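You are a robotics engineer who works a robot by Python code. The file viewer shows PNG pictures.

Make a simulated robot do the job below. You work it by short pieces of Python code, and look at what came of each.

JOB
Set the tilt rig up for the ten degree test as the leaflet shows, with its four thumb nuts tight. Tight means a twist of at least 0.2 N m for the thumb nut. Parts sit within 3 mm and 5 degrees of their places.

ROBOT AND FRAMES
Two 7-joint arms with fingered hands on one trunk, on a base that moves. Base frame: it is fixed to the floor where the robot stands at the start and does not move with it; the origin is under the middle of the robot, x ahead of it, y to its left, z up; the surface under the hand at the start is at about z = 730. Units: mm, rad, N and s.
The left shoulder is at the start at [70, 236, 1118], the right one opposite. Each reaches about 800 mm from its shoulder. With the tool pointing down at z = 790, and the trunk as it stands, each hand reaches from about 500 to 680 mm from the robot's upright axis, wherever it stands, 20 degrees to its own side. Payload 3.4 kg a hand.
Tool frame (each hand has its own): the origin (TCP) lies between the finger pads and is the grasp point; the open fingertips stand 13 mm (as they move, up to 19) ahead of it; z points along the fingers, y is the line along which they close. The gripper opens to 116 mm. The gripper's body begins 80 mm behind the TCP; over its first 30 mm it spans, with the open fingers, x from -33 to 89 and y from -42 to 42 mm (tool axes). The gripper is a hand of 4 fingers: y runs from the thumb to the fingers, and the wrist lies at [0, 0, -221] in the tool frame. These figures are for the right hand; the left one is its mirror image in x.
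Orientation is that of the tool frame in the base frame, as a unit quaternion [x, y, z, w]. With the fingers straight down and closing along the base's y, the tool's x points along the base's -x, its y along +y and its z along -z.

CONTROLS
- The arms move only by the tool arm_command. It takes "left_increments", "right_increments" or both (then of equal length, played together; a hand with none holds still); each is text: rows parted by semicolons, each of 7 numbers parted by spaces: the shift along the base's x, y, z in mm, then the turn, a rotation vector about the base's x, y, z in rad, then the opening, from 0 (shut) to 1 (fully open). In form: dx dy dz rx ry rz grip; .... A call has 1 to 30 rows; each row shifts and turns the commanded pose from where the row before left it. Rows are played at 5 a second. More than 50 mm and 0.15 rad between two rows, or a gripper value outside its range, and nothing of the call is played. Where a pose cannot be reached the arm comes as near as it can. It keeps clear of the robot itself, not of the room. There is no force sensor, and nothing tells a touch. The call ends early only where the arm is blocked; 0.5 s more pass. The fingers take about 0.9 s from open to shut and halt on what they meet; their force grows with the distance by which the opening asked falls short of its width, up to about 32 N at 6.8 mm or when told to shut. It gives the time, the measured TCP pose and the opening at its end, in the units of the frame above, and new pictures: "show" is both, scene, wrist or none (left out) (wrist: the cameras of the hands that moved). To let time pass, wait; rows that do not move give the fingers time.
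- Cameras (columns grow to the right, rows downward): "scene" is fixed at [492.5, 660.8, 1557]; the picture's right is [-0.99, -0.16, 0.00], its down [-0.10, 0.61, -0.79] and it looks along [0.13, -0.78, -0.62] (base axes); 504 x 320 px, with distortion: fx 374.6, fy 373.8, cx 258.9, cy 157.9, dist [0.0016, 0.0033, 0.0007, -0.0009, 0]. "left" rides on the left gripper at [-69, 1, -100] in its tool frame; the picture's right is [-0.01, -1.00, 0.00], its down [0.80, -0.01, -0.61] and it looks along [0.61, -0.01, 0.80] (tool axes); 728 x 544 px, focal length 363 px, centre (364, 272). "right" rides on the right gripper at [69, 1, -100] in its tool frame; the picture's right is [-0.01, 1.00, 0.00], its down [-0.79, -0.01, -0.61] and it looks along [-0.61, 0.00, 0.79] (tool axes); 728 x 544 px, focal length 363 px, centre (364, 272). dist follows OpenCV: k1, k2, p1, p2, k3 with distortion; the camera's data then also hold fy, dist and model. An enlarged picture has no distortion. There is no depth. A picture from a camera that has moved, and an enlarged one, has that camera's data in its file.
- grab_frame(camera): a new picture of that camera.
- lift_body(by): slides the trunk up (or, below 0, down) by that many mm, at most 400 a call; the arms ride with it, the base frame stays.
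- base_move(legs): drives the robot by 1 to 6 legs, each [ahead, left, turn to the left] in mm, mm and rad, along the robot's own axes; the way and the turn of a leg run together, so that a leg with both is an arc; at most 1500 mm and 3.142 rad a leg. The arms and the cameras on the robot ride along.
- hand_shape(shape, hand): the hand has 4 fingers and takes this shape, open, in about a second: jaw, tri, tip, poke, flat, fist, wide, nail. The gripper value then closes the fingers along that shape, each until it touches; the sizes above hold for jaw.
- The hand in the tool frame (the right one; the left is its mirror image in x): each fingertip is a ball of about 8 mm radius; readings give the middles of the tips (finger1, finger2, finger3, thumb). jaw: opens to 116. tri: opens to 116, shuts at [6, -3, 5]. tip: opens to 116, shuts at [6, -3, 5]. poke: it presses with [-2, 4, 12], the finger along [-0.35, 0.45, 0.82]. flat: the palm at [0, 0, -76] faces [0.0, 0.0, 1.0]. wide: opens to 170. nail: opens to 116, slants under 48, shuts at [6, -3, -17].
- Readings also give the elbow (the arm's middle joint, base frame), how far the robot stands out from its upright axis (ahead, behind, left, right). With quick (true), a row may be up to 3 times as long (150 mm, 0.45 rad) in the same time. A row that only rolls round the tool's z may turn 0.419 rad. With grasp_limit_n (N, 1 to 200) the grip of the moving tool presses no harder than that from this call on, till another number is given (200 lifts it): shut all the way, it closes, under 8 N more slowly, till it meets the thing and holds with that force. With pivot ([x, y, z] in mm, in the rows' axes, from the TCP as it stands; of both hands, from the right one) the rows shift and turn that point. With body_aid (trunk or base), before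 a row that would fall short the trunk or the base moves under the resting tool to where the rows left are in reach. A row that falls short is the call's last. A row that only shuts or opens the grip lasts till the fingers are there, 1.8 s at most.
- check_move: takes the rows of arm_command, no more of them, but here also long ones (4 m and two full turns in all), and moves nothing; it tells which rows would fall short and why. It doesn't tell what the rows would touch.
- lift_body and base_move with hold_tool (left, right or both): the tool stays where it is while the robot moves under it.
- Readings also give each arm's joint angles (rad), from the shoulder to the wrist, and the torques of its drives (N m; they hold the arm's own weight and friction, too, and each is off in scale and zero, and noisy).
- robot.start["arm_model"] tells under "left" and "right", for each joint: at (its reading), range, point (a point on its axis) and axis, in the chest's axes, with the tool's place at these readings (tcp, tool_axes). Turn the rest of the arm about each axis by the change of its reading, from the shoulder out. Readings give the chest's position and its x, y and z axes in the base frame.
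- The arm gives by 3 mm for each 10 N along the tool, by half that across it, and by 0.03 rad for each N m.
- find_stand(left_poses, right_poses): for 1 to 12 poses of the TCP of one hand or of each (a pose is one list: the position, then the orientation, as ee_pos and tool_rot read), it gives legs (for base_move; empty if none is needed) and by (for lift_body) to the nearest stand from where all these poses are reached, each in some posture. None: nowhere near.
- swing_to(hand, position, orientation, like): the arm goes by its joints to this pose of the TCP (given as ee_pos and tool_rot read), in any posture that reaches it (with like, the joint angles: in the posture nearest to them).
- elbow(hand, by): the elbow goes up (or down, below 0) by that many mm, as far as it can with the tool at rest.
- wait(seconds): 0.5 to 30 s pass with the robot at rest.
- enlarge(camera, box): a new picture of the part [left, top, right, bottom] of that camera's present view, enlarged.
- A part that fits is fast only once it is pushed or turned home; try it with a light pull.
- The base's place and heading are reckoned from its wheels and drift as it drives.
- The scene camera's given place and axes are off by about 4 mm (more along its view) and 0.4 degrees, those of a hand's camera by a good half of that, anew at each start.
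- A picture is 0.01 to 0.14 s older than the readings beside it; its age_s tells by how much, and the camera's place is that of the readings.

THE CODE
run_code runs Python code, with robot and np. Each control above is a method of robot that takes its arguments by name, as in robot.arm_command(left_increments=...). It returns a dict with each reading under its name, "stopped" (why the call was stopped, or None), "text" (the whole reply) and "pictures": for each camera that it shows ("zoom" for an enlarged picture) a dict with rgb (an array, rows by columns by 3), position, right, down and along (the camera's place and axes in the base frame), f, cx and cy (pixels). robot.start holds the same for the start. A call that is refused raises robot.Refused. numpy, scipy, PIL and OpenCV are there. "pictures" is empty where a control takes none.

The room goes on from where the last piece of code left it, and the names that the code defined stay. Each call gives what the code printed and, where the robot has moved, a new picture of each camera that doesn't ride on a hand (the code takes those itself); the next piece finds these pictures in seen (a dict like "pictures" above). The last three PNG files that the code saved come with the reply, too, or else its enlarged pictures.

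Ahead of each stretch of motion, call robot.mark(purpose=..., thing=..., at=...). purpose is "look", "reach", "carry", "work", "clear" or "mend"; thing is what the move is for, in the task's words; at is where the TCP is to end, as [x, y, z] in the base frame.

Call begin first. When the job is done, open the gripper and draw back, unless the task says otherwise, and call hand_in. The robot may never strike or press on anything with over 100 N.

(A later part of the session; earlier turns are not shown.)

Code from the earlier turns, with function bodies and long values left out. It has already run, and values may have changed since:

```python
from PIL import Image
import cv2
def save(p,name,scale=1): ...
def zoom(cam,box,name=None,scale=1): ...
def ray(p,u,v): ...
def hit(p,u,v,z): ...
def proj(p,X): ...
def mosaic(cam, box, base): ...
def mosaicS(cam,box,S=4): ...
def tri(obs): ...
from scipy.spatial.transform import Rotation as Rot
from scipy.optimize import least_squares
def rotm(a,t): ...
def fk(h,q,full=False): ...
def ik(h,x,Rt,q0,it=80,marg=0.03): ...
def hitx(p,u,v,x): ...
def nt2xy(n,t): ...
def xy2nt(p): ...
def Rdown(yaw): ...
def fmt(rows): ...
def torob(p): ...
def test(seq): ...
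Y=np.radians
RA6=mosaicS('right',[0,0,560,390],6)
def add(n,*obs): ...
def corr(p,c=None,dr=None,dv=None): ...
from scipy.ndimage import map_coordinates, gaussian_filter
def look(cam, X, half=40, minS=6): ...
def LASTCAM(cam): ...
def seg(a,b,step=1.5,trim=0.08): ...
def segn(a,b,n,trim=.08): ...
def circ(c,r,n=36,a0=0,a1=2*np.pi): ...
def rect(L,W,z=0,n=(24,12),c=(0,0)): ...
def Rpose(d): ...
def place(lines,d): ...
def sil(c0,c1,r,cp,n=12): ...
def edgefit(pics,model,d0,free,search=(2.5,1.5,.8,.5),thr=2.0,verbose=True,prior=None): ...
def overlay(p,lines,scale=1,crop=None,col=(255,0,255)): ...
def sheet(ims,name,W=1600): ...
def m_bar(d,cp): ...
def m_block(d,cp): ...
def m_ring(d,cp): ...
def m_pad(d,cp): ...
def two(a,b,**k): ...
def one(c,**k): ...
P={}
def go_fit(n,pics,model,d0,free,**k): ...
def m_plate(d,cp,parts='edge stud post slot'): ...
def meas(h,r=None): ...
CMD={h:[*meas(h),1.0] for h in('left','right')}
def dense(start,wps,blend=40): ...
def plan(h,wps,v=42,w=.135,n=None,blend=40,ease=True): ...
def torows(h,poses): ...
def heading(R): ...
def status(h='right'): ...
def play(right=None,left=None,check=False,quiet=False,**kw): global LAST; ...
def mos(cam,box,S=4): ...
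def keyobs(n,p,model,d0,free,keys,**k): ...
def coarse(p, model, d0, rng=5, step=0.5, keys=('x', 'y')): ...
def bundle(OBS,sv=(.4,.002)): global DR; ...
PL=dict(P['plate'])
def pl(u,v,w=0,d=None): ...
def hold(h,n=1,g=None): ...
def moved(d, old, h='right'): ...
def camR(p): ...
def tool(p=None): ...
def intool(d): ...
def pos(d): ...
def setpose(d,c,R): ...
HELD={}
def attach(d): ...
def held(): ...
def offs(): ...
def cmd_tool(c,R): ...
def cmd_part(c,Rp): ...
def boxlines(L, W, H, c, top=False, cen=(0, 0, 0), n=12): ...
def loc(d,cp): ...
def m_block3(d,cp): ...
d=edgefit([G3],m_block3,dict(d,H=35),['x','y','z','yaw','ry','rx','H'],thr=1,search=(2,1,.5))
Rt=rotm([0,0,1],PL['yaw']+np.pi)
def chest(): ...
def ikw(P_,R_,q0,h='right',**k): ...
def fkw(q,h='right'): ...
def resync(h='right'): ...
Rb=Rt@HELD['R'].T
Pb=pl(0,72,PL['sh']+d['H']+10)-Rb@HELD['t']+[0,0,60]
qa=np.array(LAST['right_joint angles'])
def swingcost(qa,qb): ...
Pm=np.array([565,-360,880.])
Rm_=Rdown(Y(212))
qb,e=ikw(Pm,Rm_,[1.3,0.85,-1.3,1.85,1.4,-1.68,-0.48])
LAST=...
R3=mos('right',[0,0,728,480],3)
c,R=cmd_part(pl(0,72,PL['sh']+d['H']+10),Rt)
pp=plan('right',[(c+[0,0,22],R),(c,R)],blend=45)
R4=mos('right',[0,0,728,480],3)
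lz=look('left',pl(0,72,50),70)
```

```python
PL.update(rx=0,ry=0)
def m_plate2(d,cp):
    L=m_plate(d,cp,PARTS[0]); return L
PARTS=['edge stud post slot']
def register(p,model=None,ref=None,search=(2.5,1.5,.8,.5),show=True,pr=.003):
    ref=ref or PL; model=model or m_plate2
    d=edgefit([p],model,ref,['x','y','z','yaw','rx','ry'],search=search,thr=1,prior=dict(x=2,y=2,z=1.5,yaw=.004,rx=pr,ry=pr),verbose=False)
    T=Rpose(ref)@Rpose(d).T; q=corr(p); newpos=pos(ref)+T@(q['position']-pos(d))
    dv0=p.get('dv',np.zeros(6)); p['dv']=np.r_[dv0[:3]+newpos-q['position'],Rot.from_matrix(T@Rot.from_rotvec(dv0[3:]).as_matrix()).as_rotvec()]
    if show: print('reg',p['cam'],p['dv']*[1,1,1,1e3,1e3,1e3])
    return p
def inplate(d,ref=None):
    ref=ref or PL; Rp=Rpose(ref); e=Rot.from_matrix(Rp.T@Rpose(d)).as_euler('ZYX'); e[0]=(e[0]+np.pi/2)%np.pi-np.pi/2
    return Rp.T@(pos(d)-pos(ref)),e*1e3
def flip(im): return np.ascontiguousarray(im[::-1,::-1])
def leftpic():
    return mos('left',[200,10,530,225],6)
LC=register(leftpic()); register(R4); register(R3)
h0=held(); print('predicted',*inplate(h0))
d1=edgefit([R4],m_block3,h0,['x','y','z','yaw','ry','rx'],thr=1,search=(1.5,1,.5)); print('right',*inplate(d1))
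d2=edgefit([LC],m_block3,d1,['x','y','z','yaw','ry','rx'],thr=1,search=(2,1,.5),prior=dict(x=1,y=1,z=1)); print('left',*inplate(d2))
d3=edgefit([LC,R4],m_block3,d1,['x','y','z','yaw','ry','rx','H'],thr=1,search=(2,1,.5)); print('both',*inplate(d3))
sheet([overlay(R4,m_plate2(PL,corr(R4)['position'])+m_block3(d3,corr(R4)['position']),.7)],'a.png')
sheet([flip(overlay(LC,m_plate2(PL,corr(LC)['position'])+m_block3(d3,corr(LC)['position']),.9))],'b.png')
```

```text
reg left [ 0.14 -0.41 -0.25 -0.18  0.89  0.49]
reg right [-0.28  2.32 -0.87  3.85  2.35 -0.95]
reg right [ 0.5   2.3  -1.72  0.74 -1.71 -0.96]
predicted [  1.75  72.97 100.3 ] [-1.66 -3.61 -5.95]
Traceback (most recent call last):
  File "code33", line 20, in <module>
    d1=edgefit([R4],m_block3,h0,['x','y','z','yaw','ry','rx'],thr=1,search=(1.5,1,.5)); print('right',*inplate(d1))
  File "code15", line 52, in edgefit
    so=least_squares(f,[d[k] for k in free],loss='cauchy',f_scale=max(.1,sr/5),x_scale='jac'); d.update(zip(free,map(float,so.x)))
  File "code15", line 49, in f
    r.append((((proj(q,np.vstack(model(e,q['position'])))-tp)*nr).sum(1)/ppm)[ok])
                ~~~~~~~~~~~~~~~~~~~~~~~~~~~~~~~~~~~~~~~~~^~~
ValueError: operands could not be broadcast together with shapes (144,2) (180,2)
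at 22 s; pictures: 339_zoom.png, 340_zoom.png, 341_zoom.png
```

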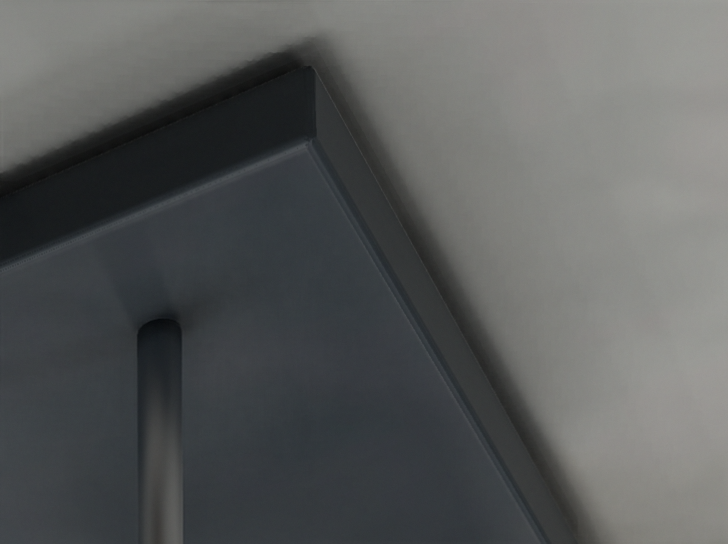

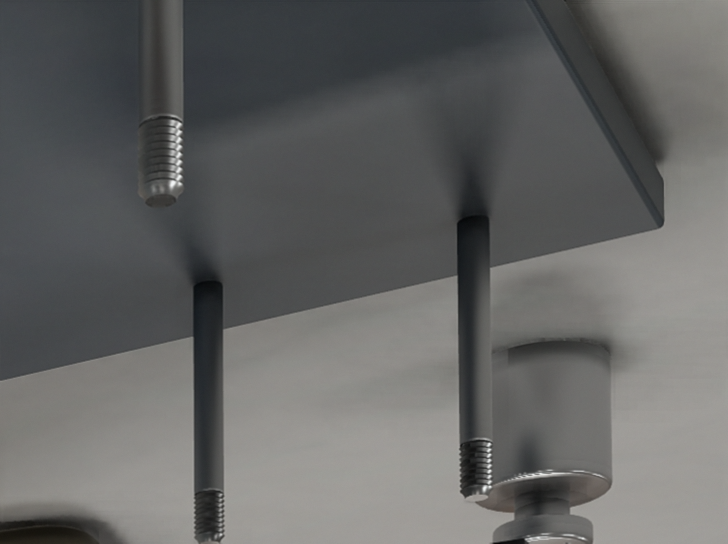

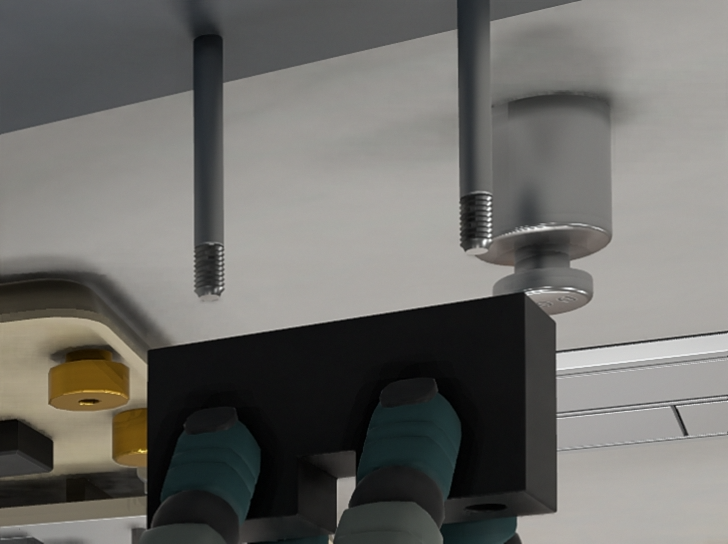

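```python
def loc(d,cp):
    d=d.get('ref',d); return Rpose(d).T@(cp-pos(d))
def edgefit(pics,model,d0,free,search=(2.5,1.5,.8,.5),thr=2.0,verbose=True,prior=None):
    d=dict(d0); d.pop('ref',None); d.setdefault('rx',0); d.setdefault('ry',0); d.setdefault('yaw',0); d0=dict(d); Q=[corr(p) for p in pics]
    for p in pics:
        if 'im' not in p: p['im']=gaussian_filter(np.sqrt(np.asarray(p['rgb'],'f4'))*16,(1,1,0))
    sc=np.array([.01 if k in('yaw','rx','ry') else 1 for k in free])
    for sr in search:
        T=[]
        for q in Q:
            im=q['im'] if 'im' in q else [p for p in pics if p['rgb'] is q['rgb']][0]['im']
            lines=model(d,q['position']); X=np.vstack(lines); uv=proj(q,X)
            tg=np.vstack([np.gradient(proj(q,l),axis=0) for l in lines]); tg/=np.linalg.norm(tg,axis=1)[:,None]+1e-9; nr=np.stack([-tg[:,1],tg[:,0]],1)
            dep=(X-q['position'])@q['along']; ins=(dep>20)&(uv[:,0]>3)&(uv[:,1]>3)&(uv[:,0]<im.shape[1]-4)&(uv[:,1]<im.shape[0]-4)
            ppm=q['f']/(np.mean(dep[ins]) if ins.any() else 300); K=max(3,sr*ppm); s=np.arange(-K-1,K+1.01,.5)
            prof=0
            for o in (-1.5,0,1.5):
                S=uv[:,None]+nr[:,None]*s[None,:,None]+tg[:,None]*o
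                prof=prof+np.stack([map_coordinates(im[...,c],[S[...,1],S[...,0]],order=1,mode='nearest') for c in range(3)],-1)/3
            g=np.linalg.norm(prof[:,2:]-prof[:,:-2],axis=2)/np.sqrt(3); s=s[1:-1]
            pk=np.zeros_like(g); pk[:,1:-1]=np.where((g[:,1:-1]>=g[:,2:])&(g[:,1:-1]>=g[:,:-2]),g[:,1:-1],0)
            k=np.clip((np.sqrt(pk)*np.exp(-.5*(s/K)**2)).argmax(1),1,len(s)-2); i=np.arange(len(k))
            a,b,c=g[i,k-1],g[i,k],g[i,k+1]; off=s[k]+.5*np.clip(.5*(a-c)/(a-2*b+c-1e-9),-1,1)
            T.append((uv+nr*off[:,None],nr,(pk[i,k]>thr)&ins,ppm))
        x0=np.array([d[k] for k in free])
        def f(x):
            e=dict(d,ref=d); e.update(zip(free,x0+x*sc)); r=[]
            for q,(tp,nr,ok,ppm) in zip(Q,T):
                r.append((((proj(q,np.vstack(model(e,q['position'])))-tp)*nr).sum(1)/ppm)[ok])
            if prior: r.append(np.array([(e[k]-d0[k])/s_*.1 for k,s_ in prior.items()]))
            return np.concatenate(r)
        so=least_squares(f,np.zeros(len(free)),loss='cauchy',f_scale=max(.1,sr/5),diff_step=None); d.update(zip(free,map(float,x0+so.x*sc)))
    if verbose: print({k:round(d[k],4 if k in('yaw','rx','ry') else 2) for k in free},'n',len(so.fun),'in',int((np.abs(so.fun)<.2).sum()),'med %.3f'%np.median(np.abs(so.fun)))
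    return d
POSE=['x','y','z','yaw','ry','rx']
register(R4); register(LC)
d1=edgefit([R4],m_block3,h0,POSE,thr=1,search=(1.5,1,.5)); print('right',*inplate(d1))
d2=edgefit([LC],m_block3,d1,POSE,thr=1,search=(2,1,.5),prior=dict(x=1,y=1,z=1)); print('left',*inplate(d2))
d3=edgefit([LC,R4],m_block3,d1,POSE+['H'],thr=1,search=(2,1,.5)); print('both',*inplate(d3))
sheet([overlay(R4,m_plate2(PL,corr(R4)['position'])+m_block3(d3,corr(R4)['position']),.7)],'a.png')
sheet([flip(overlay(LC,m_plate2(PL,corr(LC)['position'])+m_block3(d3,corr(LC)['position']),.9))],'b.png')
```

```text
reg right [-0.27  2.38 -0.88  3.7   2.38 -0.74]
reg left [ 0.14 -0.41 -0.25 -0.18  0.9   0.49]
{'x': 495.68, 'y': -199.09, 'z': 841.95, 'yaw': 1.3731, 'ry': -0.0086, 'rx': 0.003} n 180 in 161 med 0.054
right [-0.97 72.24 99.61] [ 2.77 -8.61  3.03]
{'x': 497.05, 'y': -199.89, 'z': 842.3, 'yaw': 1.3675, 'ry': -0.0048, 'rx': -0.0197} n 156 in 124 med 0.073
left [-0.46 73.74 99.96] [ -2.81  -4.76 -19.67]
{'x': 495.62, 'y': -199.25, 'z': 842.32, 'yaw': 1.3717, 'ry': -0.0098, 'rx': -0.0037, 'H': 35.64} n 339 in 270 med 0.096
both [-0.8  72.21 99.99] [ 1.35 -9.75 -3.67]
at 22 s; pictures: a.png, b.png
```

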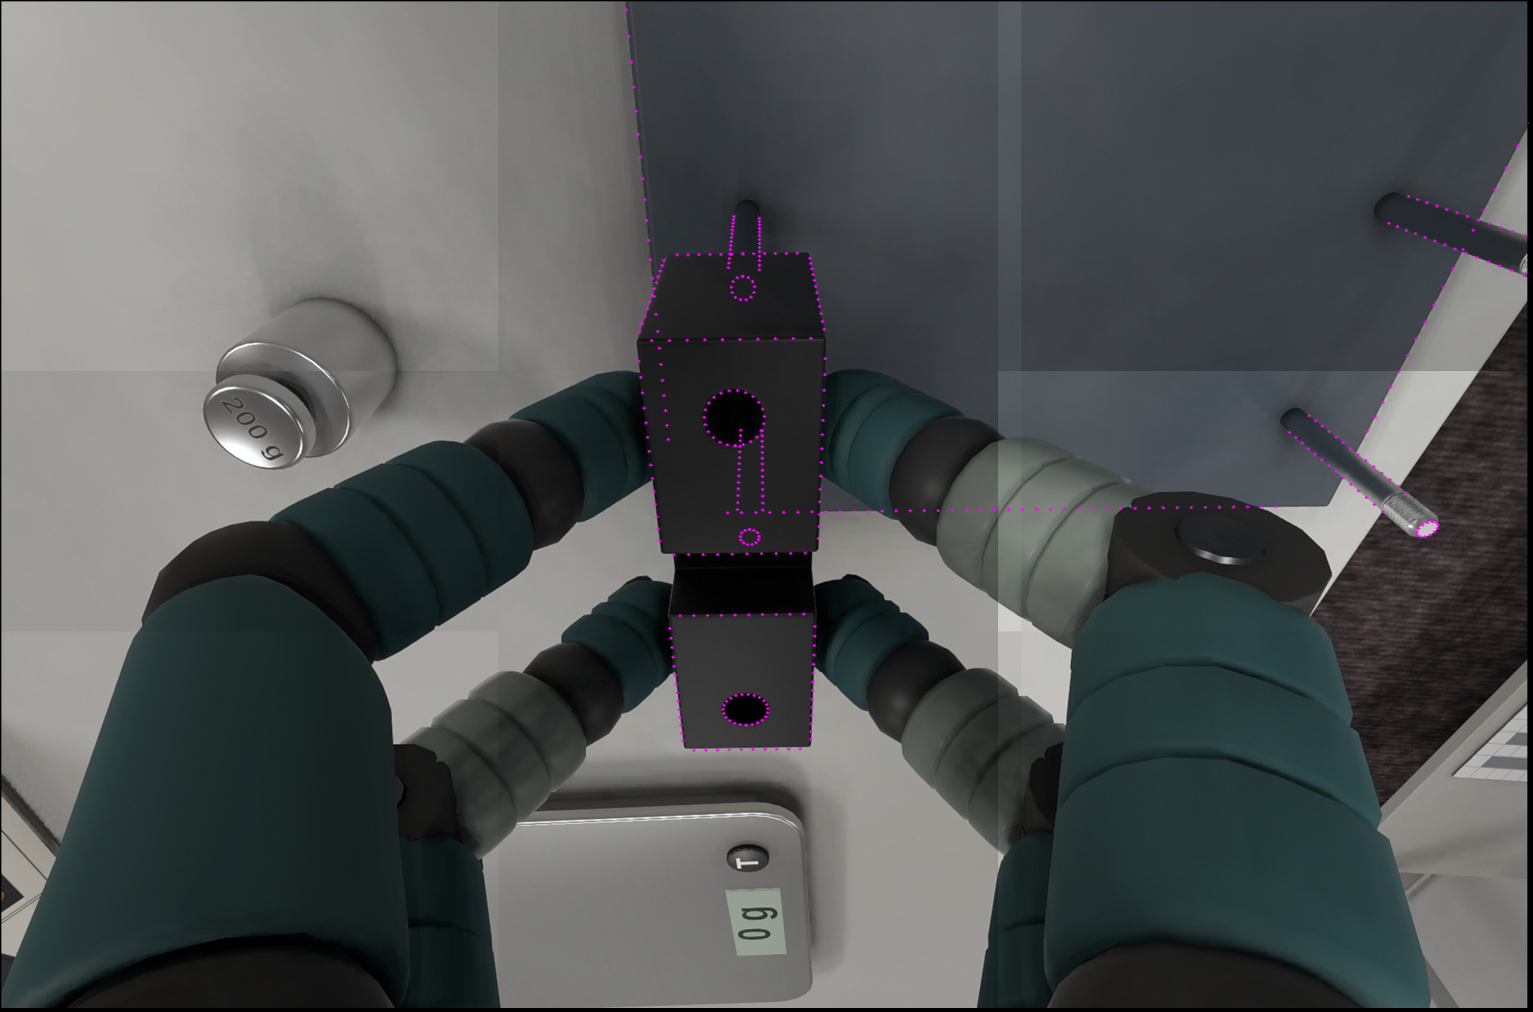

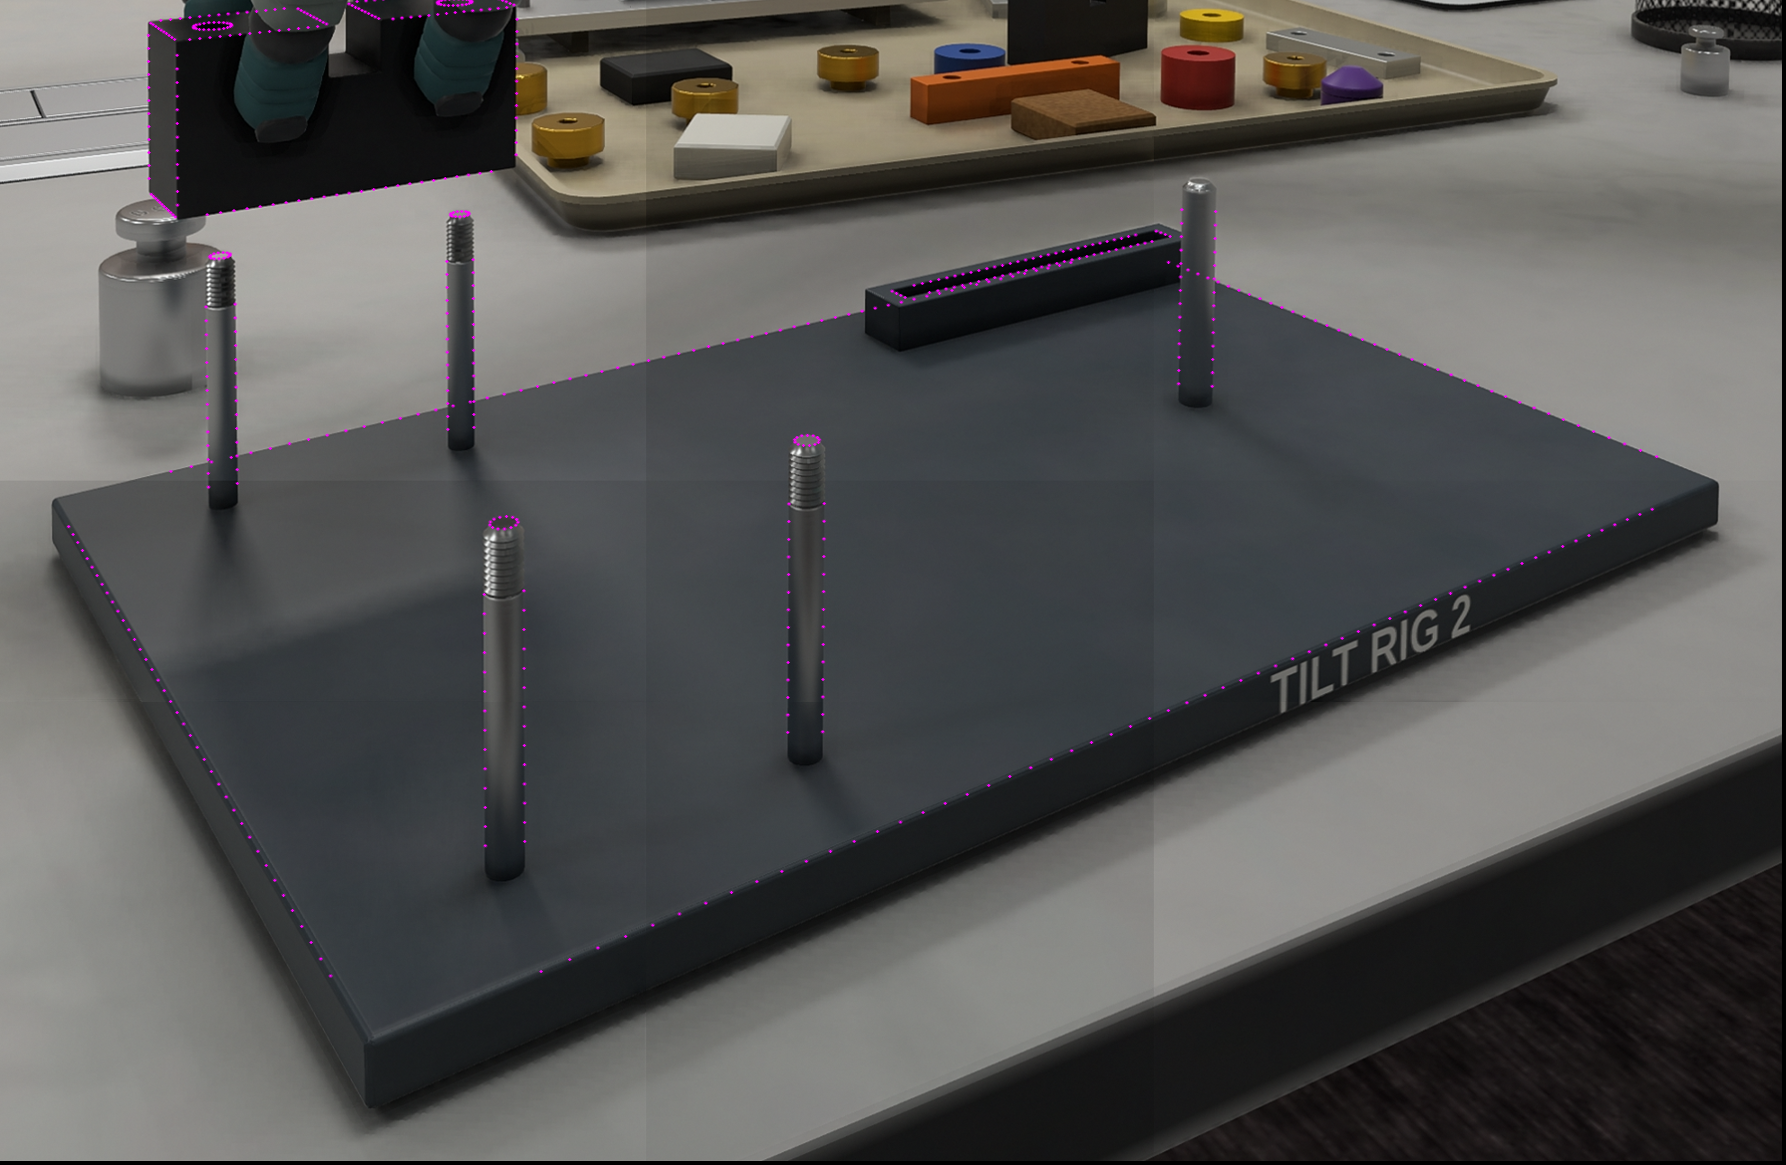

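```python
def nudge(d,c,Rp=None,k=1.):
    dR=np.eye(3) if Rp is None else Rot.from_rotvec(k*Rot.from_matrix(Rp@Rpose(d).T).as_rotvec()).as_matrix()
    p_,R_=tool(); return CMD['right'][0]+(np.array(c)+dR@(p_-pos(d))-p_), dR@CMD['right'][1]
def leftpic(): return mos('left',[200,10,530,255],6)
def both(model,guess,free=POSE,S=3,box=[0,0,728,480],show=True,useleft=True,**k):
    global RP,LP
    RP=register(mos('right',box,S)); pics=[RP]
    d=coarse(RP,model,guess,4); d=edgefit([RP],model,d,free,thr=1,search=(1.5,1,.5),**k); print(' right',*inplate(d))
    if useleft:
        LP=register(leftpic()); pics.append(LP); d=edgefit(pics,model,d,free,thr=1,search=(1.5,1,.5),**k); print(' both',*inplate(d))
    if show:
        ims=[overlay(RP,model(d,corr(RP)['position']),.8,170)]
        if useleft: ims.append(flip(overlay(LP,model(d,corr(LP)['position']),1.3,130)))
        sheet(ims,'a.png',1900)
    return d
d3['H']=35.8
c,R=nudge(d3,pl(0,72,100),Rt)
play(plan('right',[(c-[0,0,9],R),(c-[0,0,16],R)],v=7,blend=3))
attach_old=HELD['t'].copy()
g=setpose(d3,pl(0,72,84),Rt)
d=both(m_block3,g); print('in tool',intool(d),attach_old)
```

```text
r t 23.6 pos [ 494.5 -198.9  822.1] err [-0.74  0.69  5.28] rot err [-0.59  0.29 -1.24] hd 258.4 gap 24.4 q [ 1.29  0.23 -1.42  1.31  1.29 -1.58 -1.19] chest [  93.4 -503.2 1120.5] 
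reg right [-0.65  1.52 -2.01  6.45  1.22 -3.48]
{'x': 495.08, 'y': -198.37, 'z': 829.98, 'yaw': 1.3744, 'ry': -0.0015, 'rx': 0.0146} n 180 in 165 med 0.054
 right [-1.55 71.5  87.65] [ 4.1  -1.54 14.64]
reg left [-1.04 -0.84 -0.68  0.53  0.97 -1.74]
{'x': 495.03, 'y': -198.51, 'z': 830.41, 'yaw': 1.3732, 'ry': -0.0022, 'rx': 0.0082} n 342 in 229 med 0.110
 both [-1.41 71.49 88.08] [ 2.91 -2.16  8.16]
in tool [-1.35 -0.16 -7.47] [ 0.55 -0.53 -8.14]
at 24 s; pictures: scene, a.png
```

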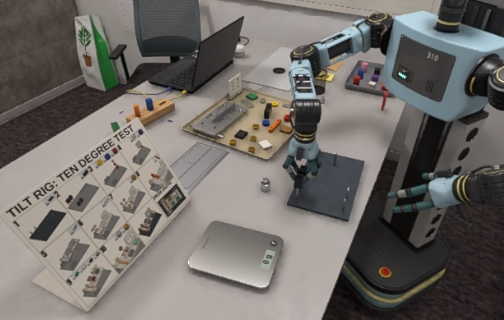

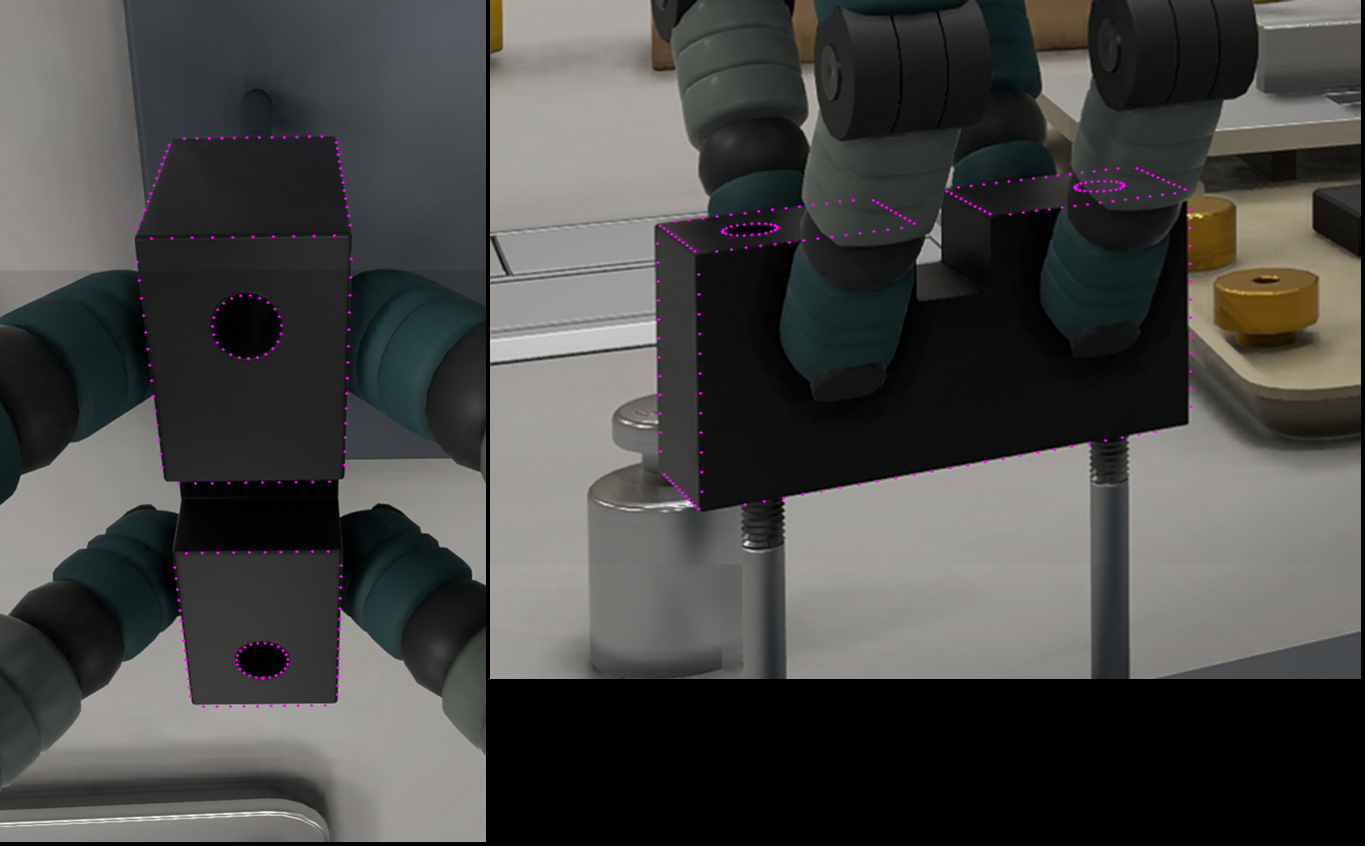

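```python
def up(dz,v=10,**k): return play(plan('right',[(CMD['right'][0]+[0,0,dz],)],v=v,ease=False),**k)
up(5.5)
d=both(m_block3,setpose(d,pos(d)+[0,0,1.5],Rpose(d))); print(tool()[0]-CMD['right'][0])
```

```text
r t 24.3 pos [ 492.9 -198.9  823.6] err [-2.34  0.69  1.28] rot err [-0.32  3.1  -4.05] hd 258.2 gap 24.4 q [ 1.29  0.23 -1.42  1.32  1.29 -1.58 -1.18] chest [  94.3 -503.6 1120.1] 
reg right [-0.3   0.09 -0.13  4.77  0.59 -1.04]
{'x': 494.74, 'y': -199.34, 'z': 830.71, 'yaw': 1.3753, 'ry': -0.0019, 'rx': 0.0198} n 180 in 164 med 0.058
 right [-0.54 71.36 88.37] [ 4.97 -1.94 19.82]
reg left [ 0.28 -0.31  0.94  0.9  -0.2  -0.36]
{'x': 494.68, 'y': -199.5, 'z': 831.23, 'yaw': 1.3747, 'ry': -0.0022, 'rx': 0.0134} n 349 in 237 med 0.117
 both [-0.37 71.34 88.89] [ 4.36 -2.23 13.39]
[-1.31  0.45  0.  ]
at 24 s; pictures: scene, a.png
```

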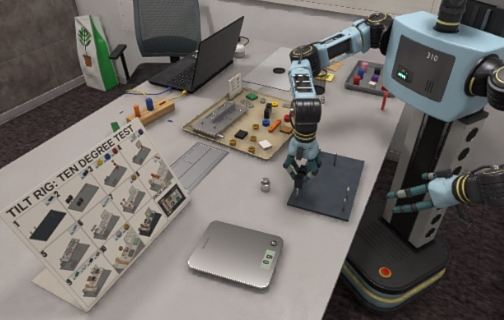

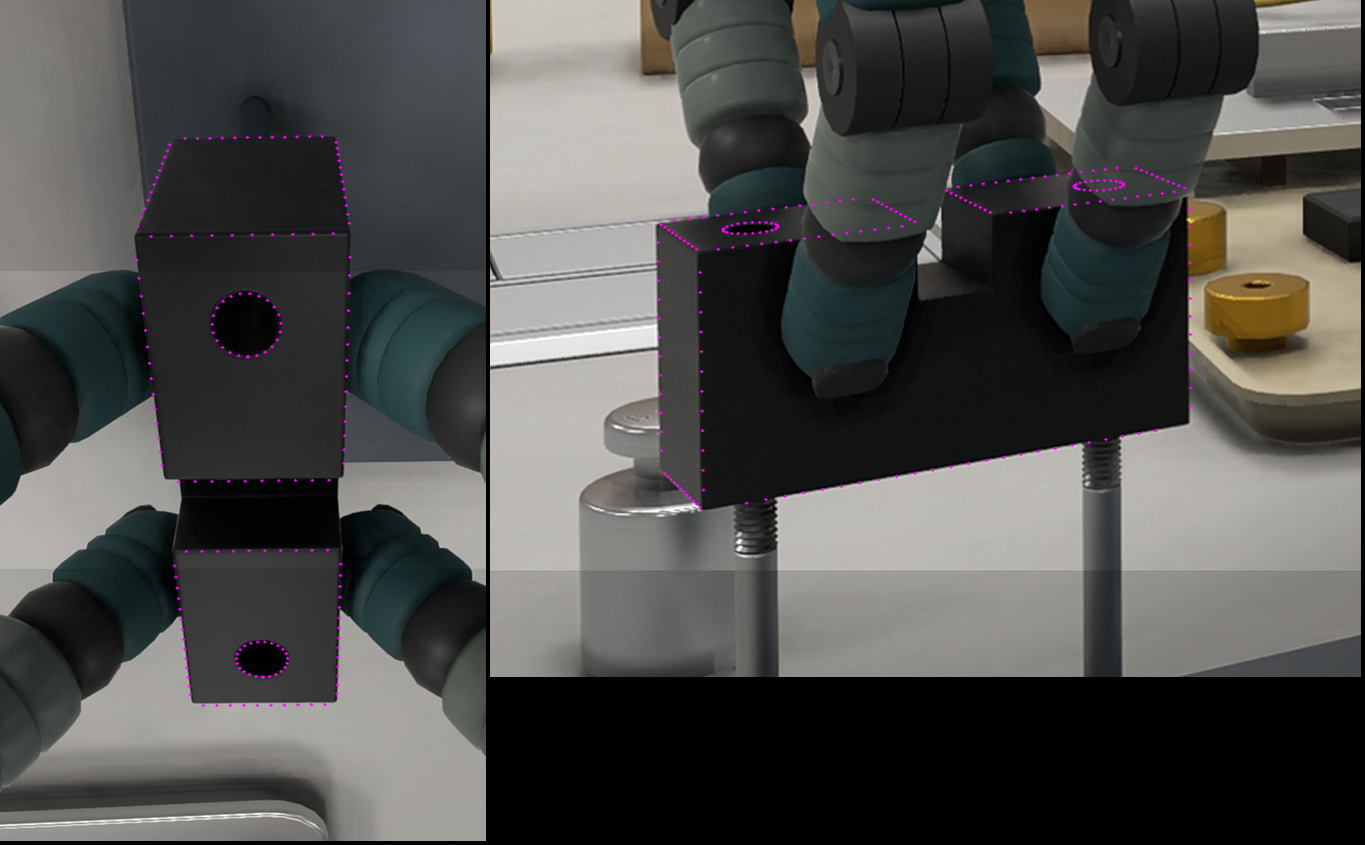

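```python
def bottom(d,H=None): return pos(d)-Rpose(d)[:,2]*(H or d['H'])
def plc(X): return Rpose(PL).T@(np.array(X)-pos(PL))
def shift(du=0,dv=0,dz=0,v=10,**k): return play(plan('right',[(CMD['right'][0]+Rpose(PL)@[du,dv,dz],)],v=v,ease=False),**k)
e=plc(bottom(d)); print(e)
shift(-e[0],72-e[1]+.1,0.3)
d=both(m_block3,d,show=False); print(plc(bottom(d)))
save(LASTCAM('right'),'a.png',.5)
```

```text
[-0.45 70.86 53.1 ]
r t 25.0 pos [ 495.1 -199.8  823.5] err [-1.26  0.48  0.88] rot err [-0.32  3.1  -4.05] hd 258.2 gap 24.4 q [ 1.29  0.24 -1.42  1.32  1.29 -1.58 -1.19] chest [  94.4 -503.5 1120.2] 
reg right [-0.48  1.95 -0.01  4.06  1.56 -0.78]
{'x': 496.1, 'y': -199.86, 'z': 831.08, 'yaw': 1.375, 'ry': -0.0011, 'rx': 0.019} n 180 in 167 med 0.055
 right [-0.3  72.8  88.74] [ 4.64 -1.1  19.03]
reg left [ 0.15 -0.28  0.97  0.95 -0.26 -0.4 ]
{'x': 496.06, 'y': -200.01, 'z': 831.54, 'yaw': 1.3742, 'ry': -0.0019, 'rx': 0.0143} n 348 in 238 med 0.110
 both [-0.15 72.79 89.21] [ 3.89 -1.95 14.35]
[-0.21 72.28 53.41]
at 25 s; pictures: scene, a.png
```

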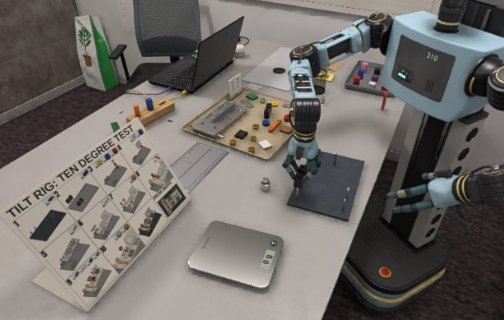

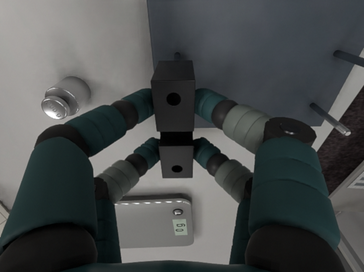

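```python
shift(.15,-.2,-5,v=5)
d=both(m_block3,setpose(d,pos(d)-[0,0,5],Rpose(d)),show=True); print(plc(bottom(d)))
```

```text
r t 25.7 pos [ 495.5 -199.   817.2] err [-0.64  1.39 -0.42] rot err [-3.12  3.39 -1.23] hd 258.4 gap 24.4 q [ 1.28  0.23 -1.42  1.32  1.28 -1.57 -1.19] chest [  94.4 -503.4 1120.2] 
reg right [-0.91  1.39 -0.79  6.35  1.11 -2.4 ]
{'x': 496.28, 'y': -199.97, 'z': 825.47, 'yaw': 1.3748, 'ry': -0.0008, 'rx': 0.0194} n 179 in 166 med 0.057
 right [-0.23 73.   83.13] [ 4.52 -0.79 19.4 ]
reg left [ 0.19 -0.25  0.95  0.94 -0.22 -0.35]
{'x': 496.24, 'y': -200.1, 'z': 825.83, 'yaw': 1.3736, 'ry': -0.0008, 'rx': 0.012} n 343 in 252 med 0.104
 both [-0.1  72.99 83.5 ] [ 3.27 -0.78 12.01]
[-0.12 72.56 47.7 ]
at 26 s; pictures: scene, a.png
```

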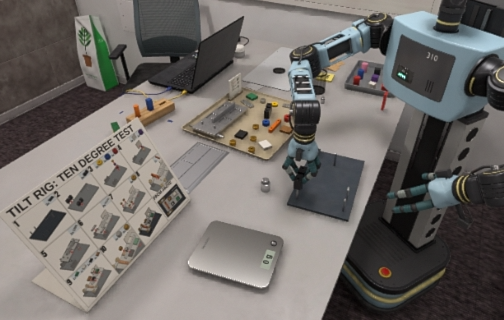

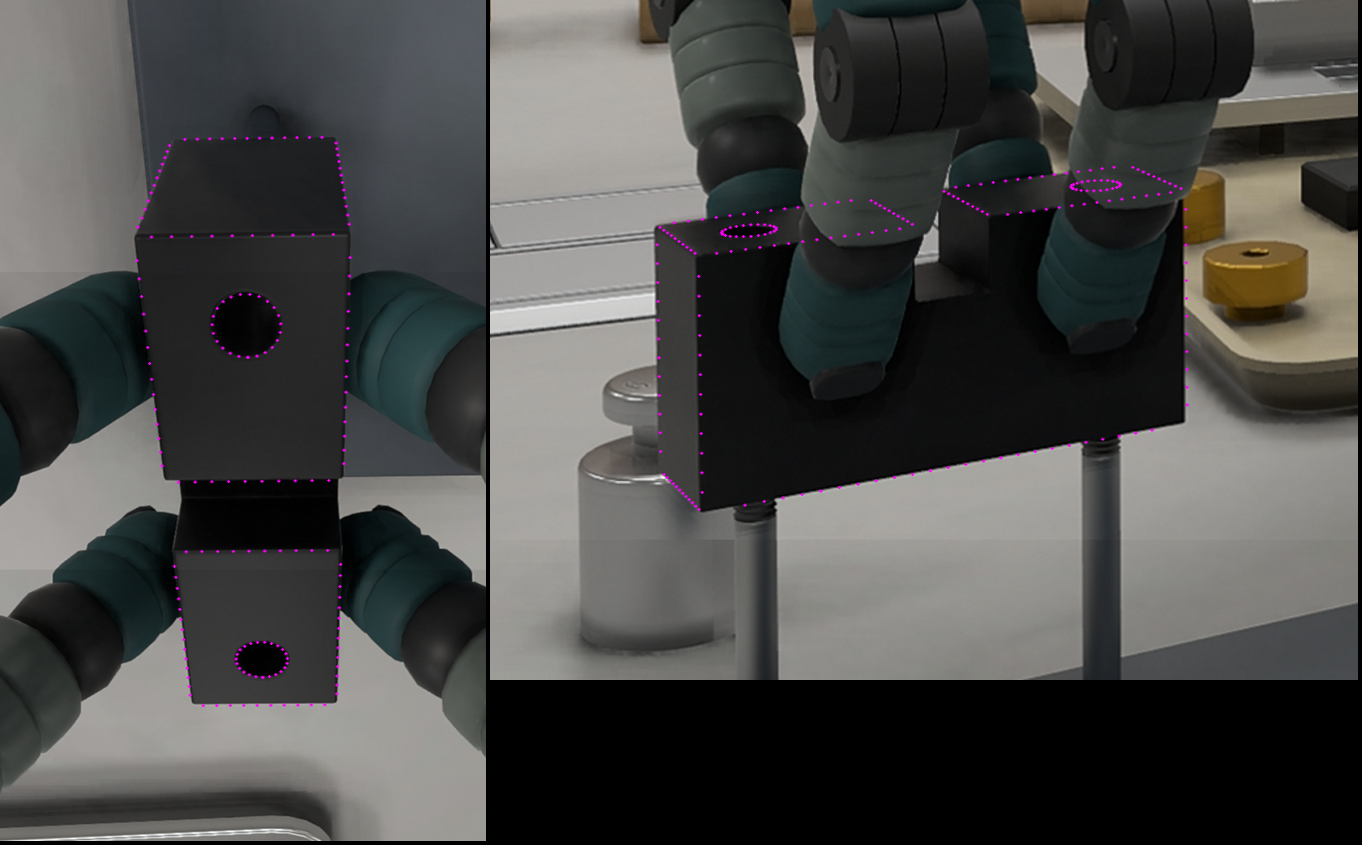

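```python
c0=CMD['right'][0]
play(plan('right',[(c0+Rpose(PL)@[.1,-.8,-12],),(c0+Rpose(PL)@[.1,-.9,-47.7],)],v=10,blend=3))
d=both(m_block3,setpose(d,pl(0,72,36),Rpose(d)),show=True); print(plc(bottom(d)))
```

```text
r t 27.5 pos [ 495.  -200.4  769.9] err [-0.24 -0.1  -0.02] rot err [-3.12  3.39 -1.23] hd 258.4 gap 24.3 q [ 1.21  0.21 -1.46  1.25  1.23 -1.49 -1.22] chest [  94.3 -503.4 1120.2] 
reg right [-0.24 -0.77 -5.74 42.1  -2.58  6.18]
{'x': 496.62, 'y': -200.63, 'z': 775.34, 'yaw': 1.3835, 'ry': -0.0365, 'rx': 0.0215} n 177 in 145 med 0.051
 right [ 0.35 73.47 33.01] [ 13.18 -36.48  21.46]
reg left [ 0.5  -0.04  0.82  0.57  0.07 -1.12]
{'x': 496.51, 'y': -201.03, 'z': 775.99, 'yaw': 1.3822, 'ry': -0.0311, 'rx': 0.0267} n 317 in 195 med 0.151
 both [ 0.77 73.44 33.66] [ 11.9  -31.14  26.74]
[-0.33 72.47 -2.11]
at 28 s; pictures: scene, a.png
```

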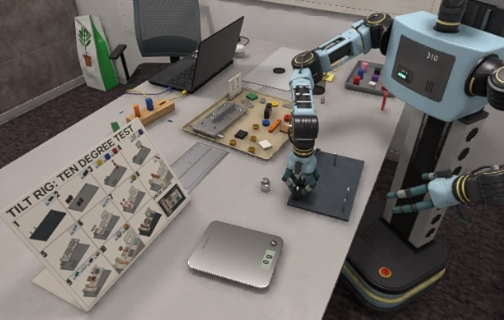

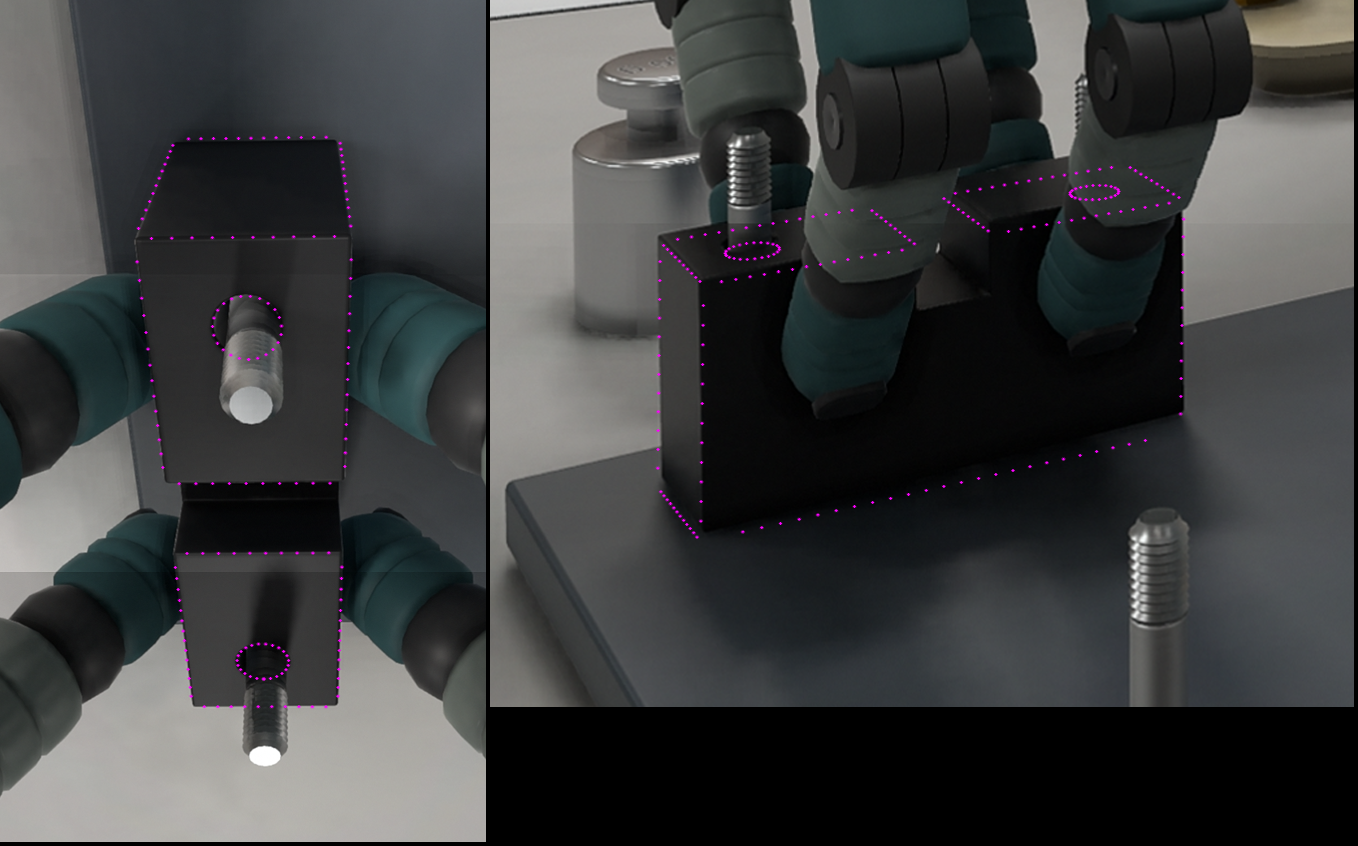

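```python
def handmask(p):
    im=np.asarray(p['rgb'],'f4')[::4,::4]; r_,g_,b_=im[...,0]+2,im[...,1]+2,im[...,2]+2
    m=((g_>1.45*r_)&(b_>.8*g_)&(b_<1.2*g_)&(g_>18)).astype('uint8'); m=cv2.morphologyEx(m,cv2.MORPH_OPEN,np.ones((5,5),'uint8'))
    out=np.zeros(m.shape,'uint8')
    if p['cam']=='right':
        uc=int(np.clip((p['cx']-8*p['f']/363)/4,0,m.shape[1])); vs=(p['cy']+215*p['f']/363)/4
        for sl in (slice(0,uc),slice(uc,None)):
            mm=np.zeros_like(m); mm[:,sl]=m[:,sl]; mm[max(0,int(vs)):]=0; pts=cv2.findNonZero(mm)
            if pts is not None: cv2.fillConvexPoly(out,cv2.convexHull(pts),1)
    else: out=m
    return cv2.dilate(out,np.ones((5,5),'uint8'))
def edgefit(pics,model,d0,free,search=(2.5,1.5,.8,.5),thr=2.0,verbose=True,prior=None,occ=(),hand=False):
    d=dict(d0); d.pop('ref',None); d.setdefault('rx',0); d.setdefault('ry',0); d.setdefault('yaw',0); d0=dict(d)
    for p in pics:
        if 'im' not in p: p['im']=gaussian_filter(np.sqrt(np.asarray(p['rgb'],'f4'))*16,(1,1,0))
    Q=[corr(p) for p in pics]; MK=[]
    for q in Q:
        mk=handmask(q) if hand else np.zeros(q['im'][::4,::4].shape[:2],'uint8')
        for X in occ:
            if ((np.array(X)-q['position'])@q['along']).min()>10: cv2.fillConvexPoly(mk,cv2.convexHull(np.round(proj(q,X)/4).astype('int32')),1)
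        MK.append(mk)
    sc=np.array([.01 if k in('yaw','rx','ry') else 1 for k in free])
    for sr in search:
        T=[]
        for q,mk in zip(Q,MK):
            im=q['im']
            lines=model(d,q['position']); X=np.vstack(lines); uv=proj(q,X)
            tg=np.vstack([np.gradient(proj(q,l),axis=0) for l in lines]); tg/=np.linalg.norm(tg,axis=1)[:,None]+1e-9; nr=np.stack([-tg[:,1],tg[:,0]],1)
            dep=(X-q['position'])@q['along']; ins=(dep>20)&(uv[:,0]>3)&(uv[:,1]>3)&(uv[:,0]<im.shape[1]-4)&(uv[:,1]<im.shape[0]-4)
            ii=np.where(ins[:,None],uv/4,0).astype(int); ins&=mk[ii[:,1],ii[:,0]]==0
            ppm=q['f']/(np.mean(dep[ins]) if ins.any() else 300); K=max(3,sr*ppm); s=np.arange(-K-1,K+1.01,.5)
            prof=0
            for o in (-1.5,0,1.5):
                S=uv[:,None]+nr[:,None]*s[None,:,None]+tg[:,None]*o
                prof=prof+np.stack([map_coordinates(im[...,c],[S[...,1],S[...,0]],order=1,mode='nearest') for c in range(3)],-1)/3
            g=np.linalg.norm(prof[:,2:]-prof[:,:-2],axis=2)/np.sqrt(3); s=s[1:-1]
            pk=np.zeros_like(g); pk[:,1:-1]=np.where((g[:,1:-1]>=g[:,2:])&(g[:,1:-1]>=g[:,:-2]),g[:,1:-1],0)
            k=np.clip((np.sqrt(pk)*np.exp(-.5*(s/K)**2)).argmax(1),1,len(s)-2); i=np.arange(len(k))
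            a,b,c=g[i,k-1],g[i,k],g[i,k+1]; off=s[k]+.5*np.clip(.5*(a-c)/(a-2*b+c-1e-9),-1,1)
            T.append((uv+nr*off[:,None],nr,(pk[i,k]>thr)&ins,ppm))
        x0=np.array([d[k] for k in free])
        def f(x):
            e=dict(d,ref=d); e.update(zip(free,x0+x*sc))
            return np.concatenate([(((proj(q,np.vstack(model(e,q['position'])))-tp)*nr).sum(1)/ppm)[ok] for q,(tp,nr,ok,ppm) in zip(Q,T)])
        r0_=f(np.zeros(len(free))); J=np.stack([(f(.05*np.eye(len(free))[j])-r0_)/.05 for j in range(len(free))],1)
        pw=np.array([(sc[j]/prior[k])**2 if prior and k in prior else 1e-4 for j,k in enumerate(free)]); px=np.array([(d0[k]-d[k]) for k in free])/sc
        x=np.zeros(len(free))
        for it in range(12):
            res=r0_+J@x; fs=max(.1,sr/5)*(1+3*.5**it); w=1/(1+(res/fs)**2)/.3**2
            x=np.linalg.solve(J.T@(J*w[:,None])+np.diag(pw),-J.T@(w*r0_)+pw*px)
        res=f(x); d.update(zip(free,map(float,x0+x*sc)))
    if verbose: print({k:round(d[k],4 if k in('yaw','rx','ry') else 2) for k in free},'n',len(res),'in',int((np.abs(res)<.2).sum()),'med %.3f'%np.median(np.abs(res)))
    return d
OCC=[]
def boxpts(d,L=None,W=None,H=None,m=1.5):
    L=L or d['L'];W=W or d['W'];H=H or d['H']
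    return place([np.array([[sx*(L/2+m),sy*(W/2+m),z] for sx in(-1,1) for sy in(-1,1) for z in(m,-H-m)])],d)[0]
def register(p,model=None,ref=None,search=(2.5,1.5,.8,.5),show=True,occ=()):
    ref=ref or PL; model=model or m_plate2; p.pop('dv',None)
    if p['cam']=='left' and 'LDV' in globals(): p['dv']=LDV.copy()
    d=edgefit([p],model,ref,POSE,search=search,thr=1,prior=dict(x=1.5,y=1.5,z=1.2,yaw=.003,rx=.003,ry=.003),verbose=False,occ=list(OCC)+list(occ),hand=True)
    T=Rpose(ref)@Rpose(d).T; q=corr(p); newpos=pos(ref)+T@(q['position']-pos(d))
    dv0=p.get('dv',np.zeros(6)); p['dv']=np.r_[dv0[:3]+newpos-q['position'],Rot.from_matrix(T@Rot.from_rotvec(dv0[3:]).as_matrix()).as_rotvec()]
    if show: print('reg',p['cam'],p['dv']*[1,1,1,1e3,1e3,1e3])
    return p
BK=[setpose(d,pl(0,s*72,35.9),Rt) for s in(1,-1)]; OCC.append(boxpts(BK[0]))
register(RP); dd=edgefit([RP,LP],m_block3,BK[0],POSE,thr=1,search=(1.5,1,.5)); print(inplate(dd))
robot.mark(purpose='clear',thing='first bearing block',at=list(CMD['right'][0]+[0,0,60]))
play(hold('right',1,.34),quiet=True)
b=dict(P['b1'],x=669.2,y=-670.6,z=769,yaw=P['b2']['yaw'],H=35.8); b=edgefit([RA6],m_block,b,['x','y','z','yaw'],thr=1)
robot.mark(purpose='reach',thing='second bearing block',at=[b['x'],b['y'],815])
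c0=CMD['right'][0]
pp=plan('right',[(c0+[0,0,85],),([640,-480,860],Rdown(Y(263))),([b['x'],b['y'],850],Rdown(b['yaw']),.34),([b['x'],b['y'],805],)],blend=40)
if play(pp,check=True): play(pp)
RP=mos('right',[0,0,728,480],3); save(RP,'a.png',.6)
b=edgefit([RP],m_block3,coarse(RP,m_block3,b),['x','y','z','yaw'],thr=1,search=(1.5,1,.5)); print(intool(b),tool()[0]-CMD['right'][0])
```

```text
reg right [-1.29  3.51  0.2   0.01  0.23 -1.38]
{'x': 495.78, 'y': -200.08, 'z': 778.41, 'yaw': 1.3753, 'ry': 0.0036, 'rx': 0.0124} n 335 in 261 med 0.087
(array([-0.02, 72.53, 36.07]), array([ 5.01,  3.61, 12.42]))
{'x': 669.05, 'y': -670.31, 'z': 767.68, 'yaw': -1.6028} n 144 in 121 med 0.086
17 rows: every row is in reach
right 
r t 32.8 pos [ 668.2 -670.8  804.3] err [-0.85 -0.49 -0.7 ] rot err [-2.78  2.87  0.9 ] hd 268.2 gap 39.9 q [ 1.11  1.74 -1.46  1.89  1.53 -1.23 -2.26] chest [  93.7 -505.6 1118.3] 
{'x': 670.18, 'y': -673.04, 'z': 768.96, 'yaw': -1.6024} n 180 in 169 med 0.054
[-0.1  -0.89 35.45] [ 0.32 -2.71 -0.59]
at 33 s; pictures: scene, a.png
```

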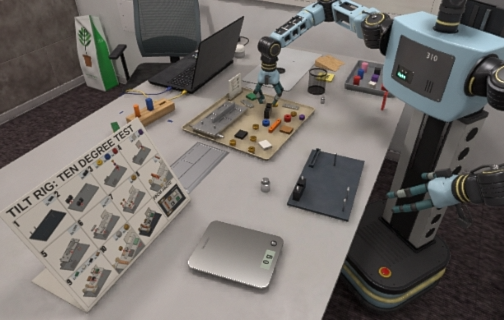

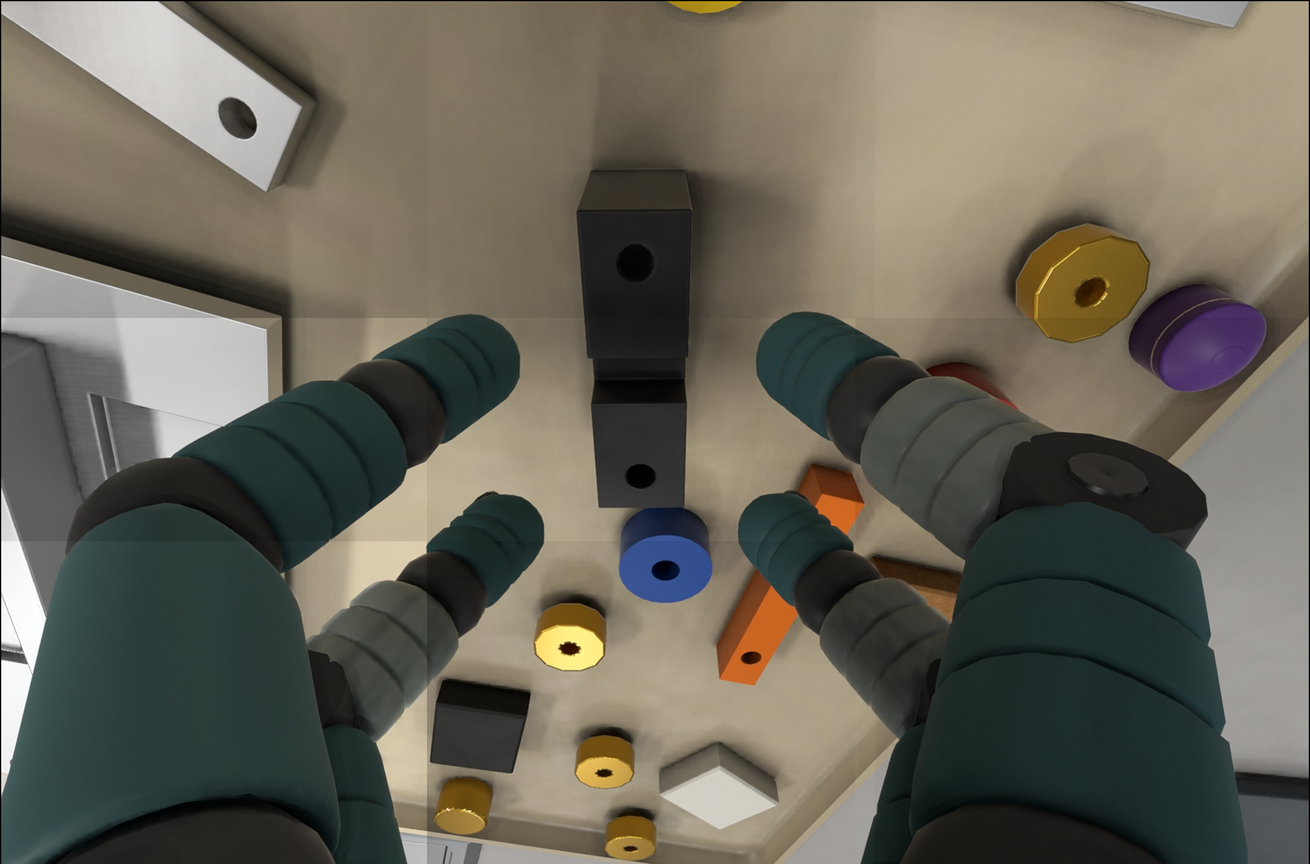

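```python
def tshift(vec,g=None,v=20,**k):
    return play(plan('right',[(CMD['right'][0]+CMD['right'][1]@np.array(vec,float),None,g)],v=v),**k)
t=intool(b)
tshift([t[0],t[1],t[2]+8.5],.30,quiet=True)
play(hold('right',1,.24)+hold('right',1,.19)+hold('right',1,.15)); print(LAST['right_fingertips'])
RP=mos('right',[200,0,560,400],3); save(RP,'a.png',.5)
b=edgefit([RP],m_block3,coarse(RP,m_block3,b),POSE,thr=1,search=(1.5,1,.5)); attach(b)
```

```text
r t 35.3 pos [ 669.7 -671.8  758.1] err [-0.23 -1.56 -2.95] rot err [-2.78  2.87  0.9 ] hd 268.2 gap 25.8 q [ 1.05  1.67 -1.52  1.82  1.5  -1.1  -2.25] chest [  93.6 -505.7 1118.3] 
[[19.0, 14.7, 3.3], [-18.9, 16.8, 2.5], [-19.3, -15.7, 3.4], [19.1, -16.9, 3.6]]
{'x': 670.72, 'y': -671.99, 'z': 769.07, 'yaw': -1.5895, 'ry': -0.0024, 'rx': -0.0115} n 142 in 103 med 0.093
in tool [-0.98  0.28 -9.66]
at 35 s; pictures: scene, a.png
```

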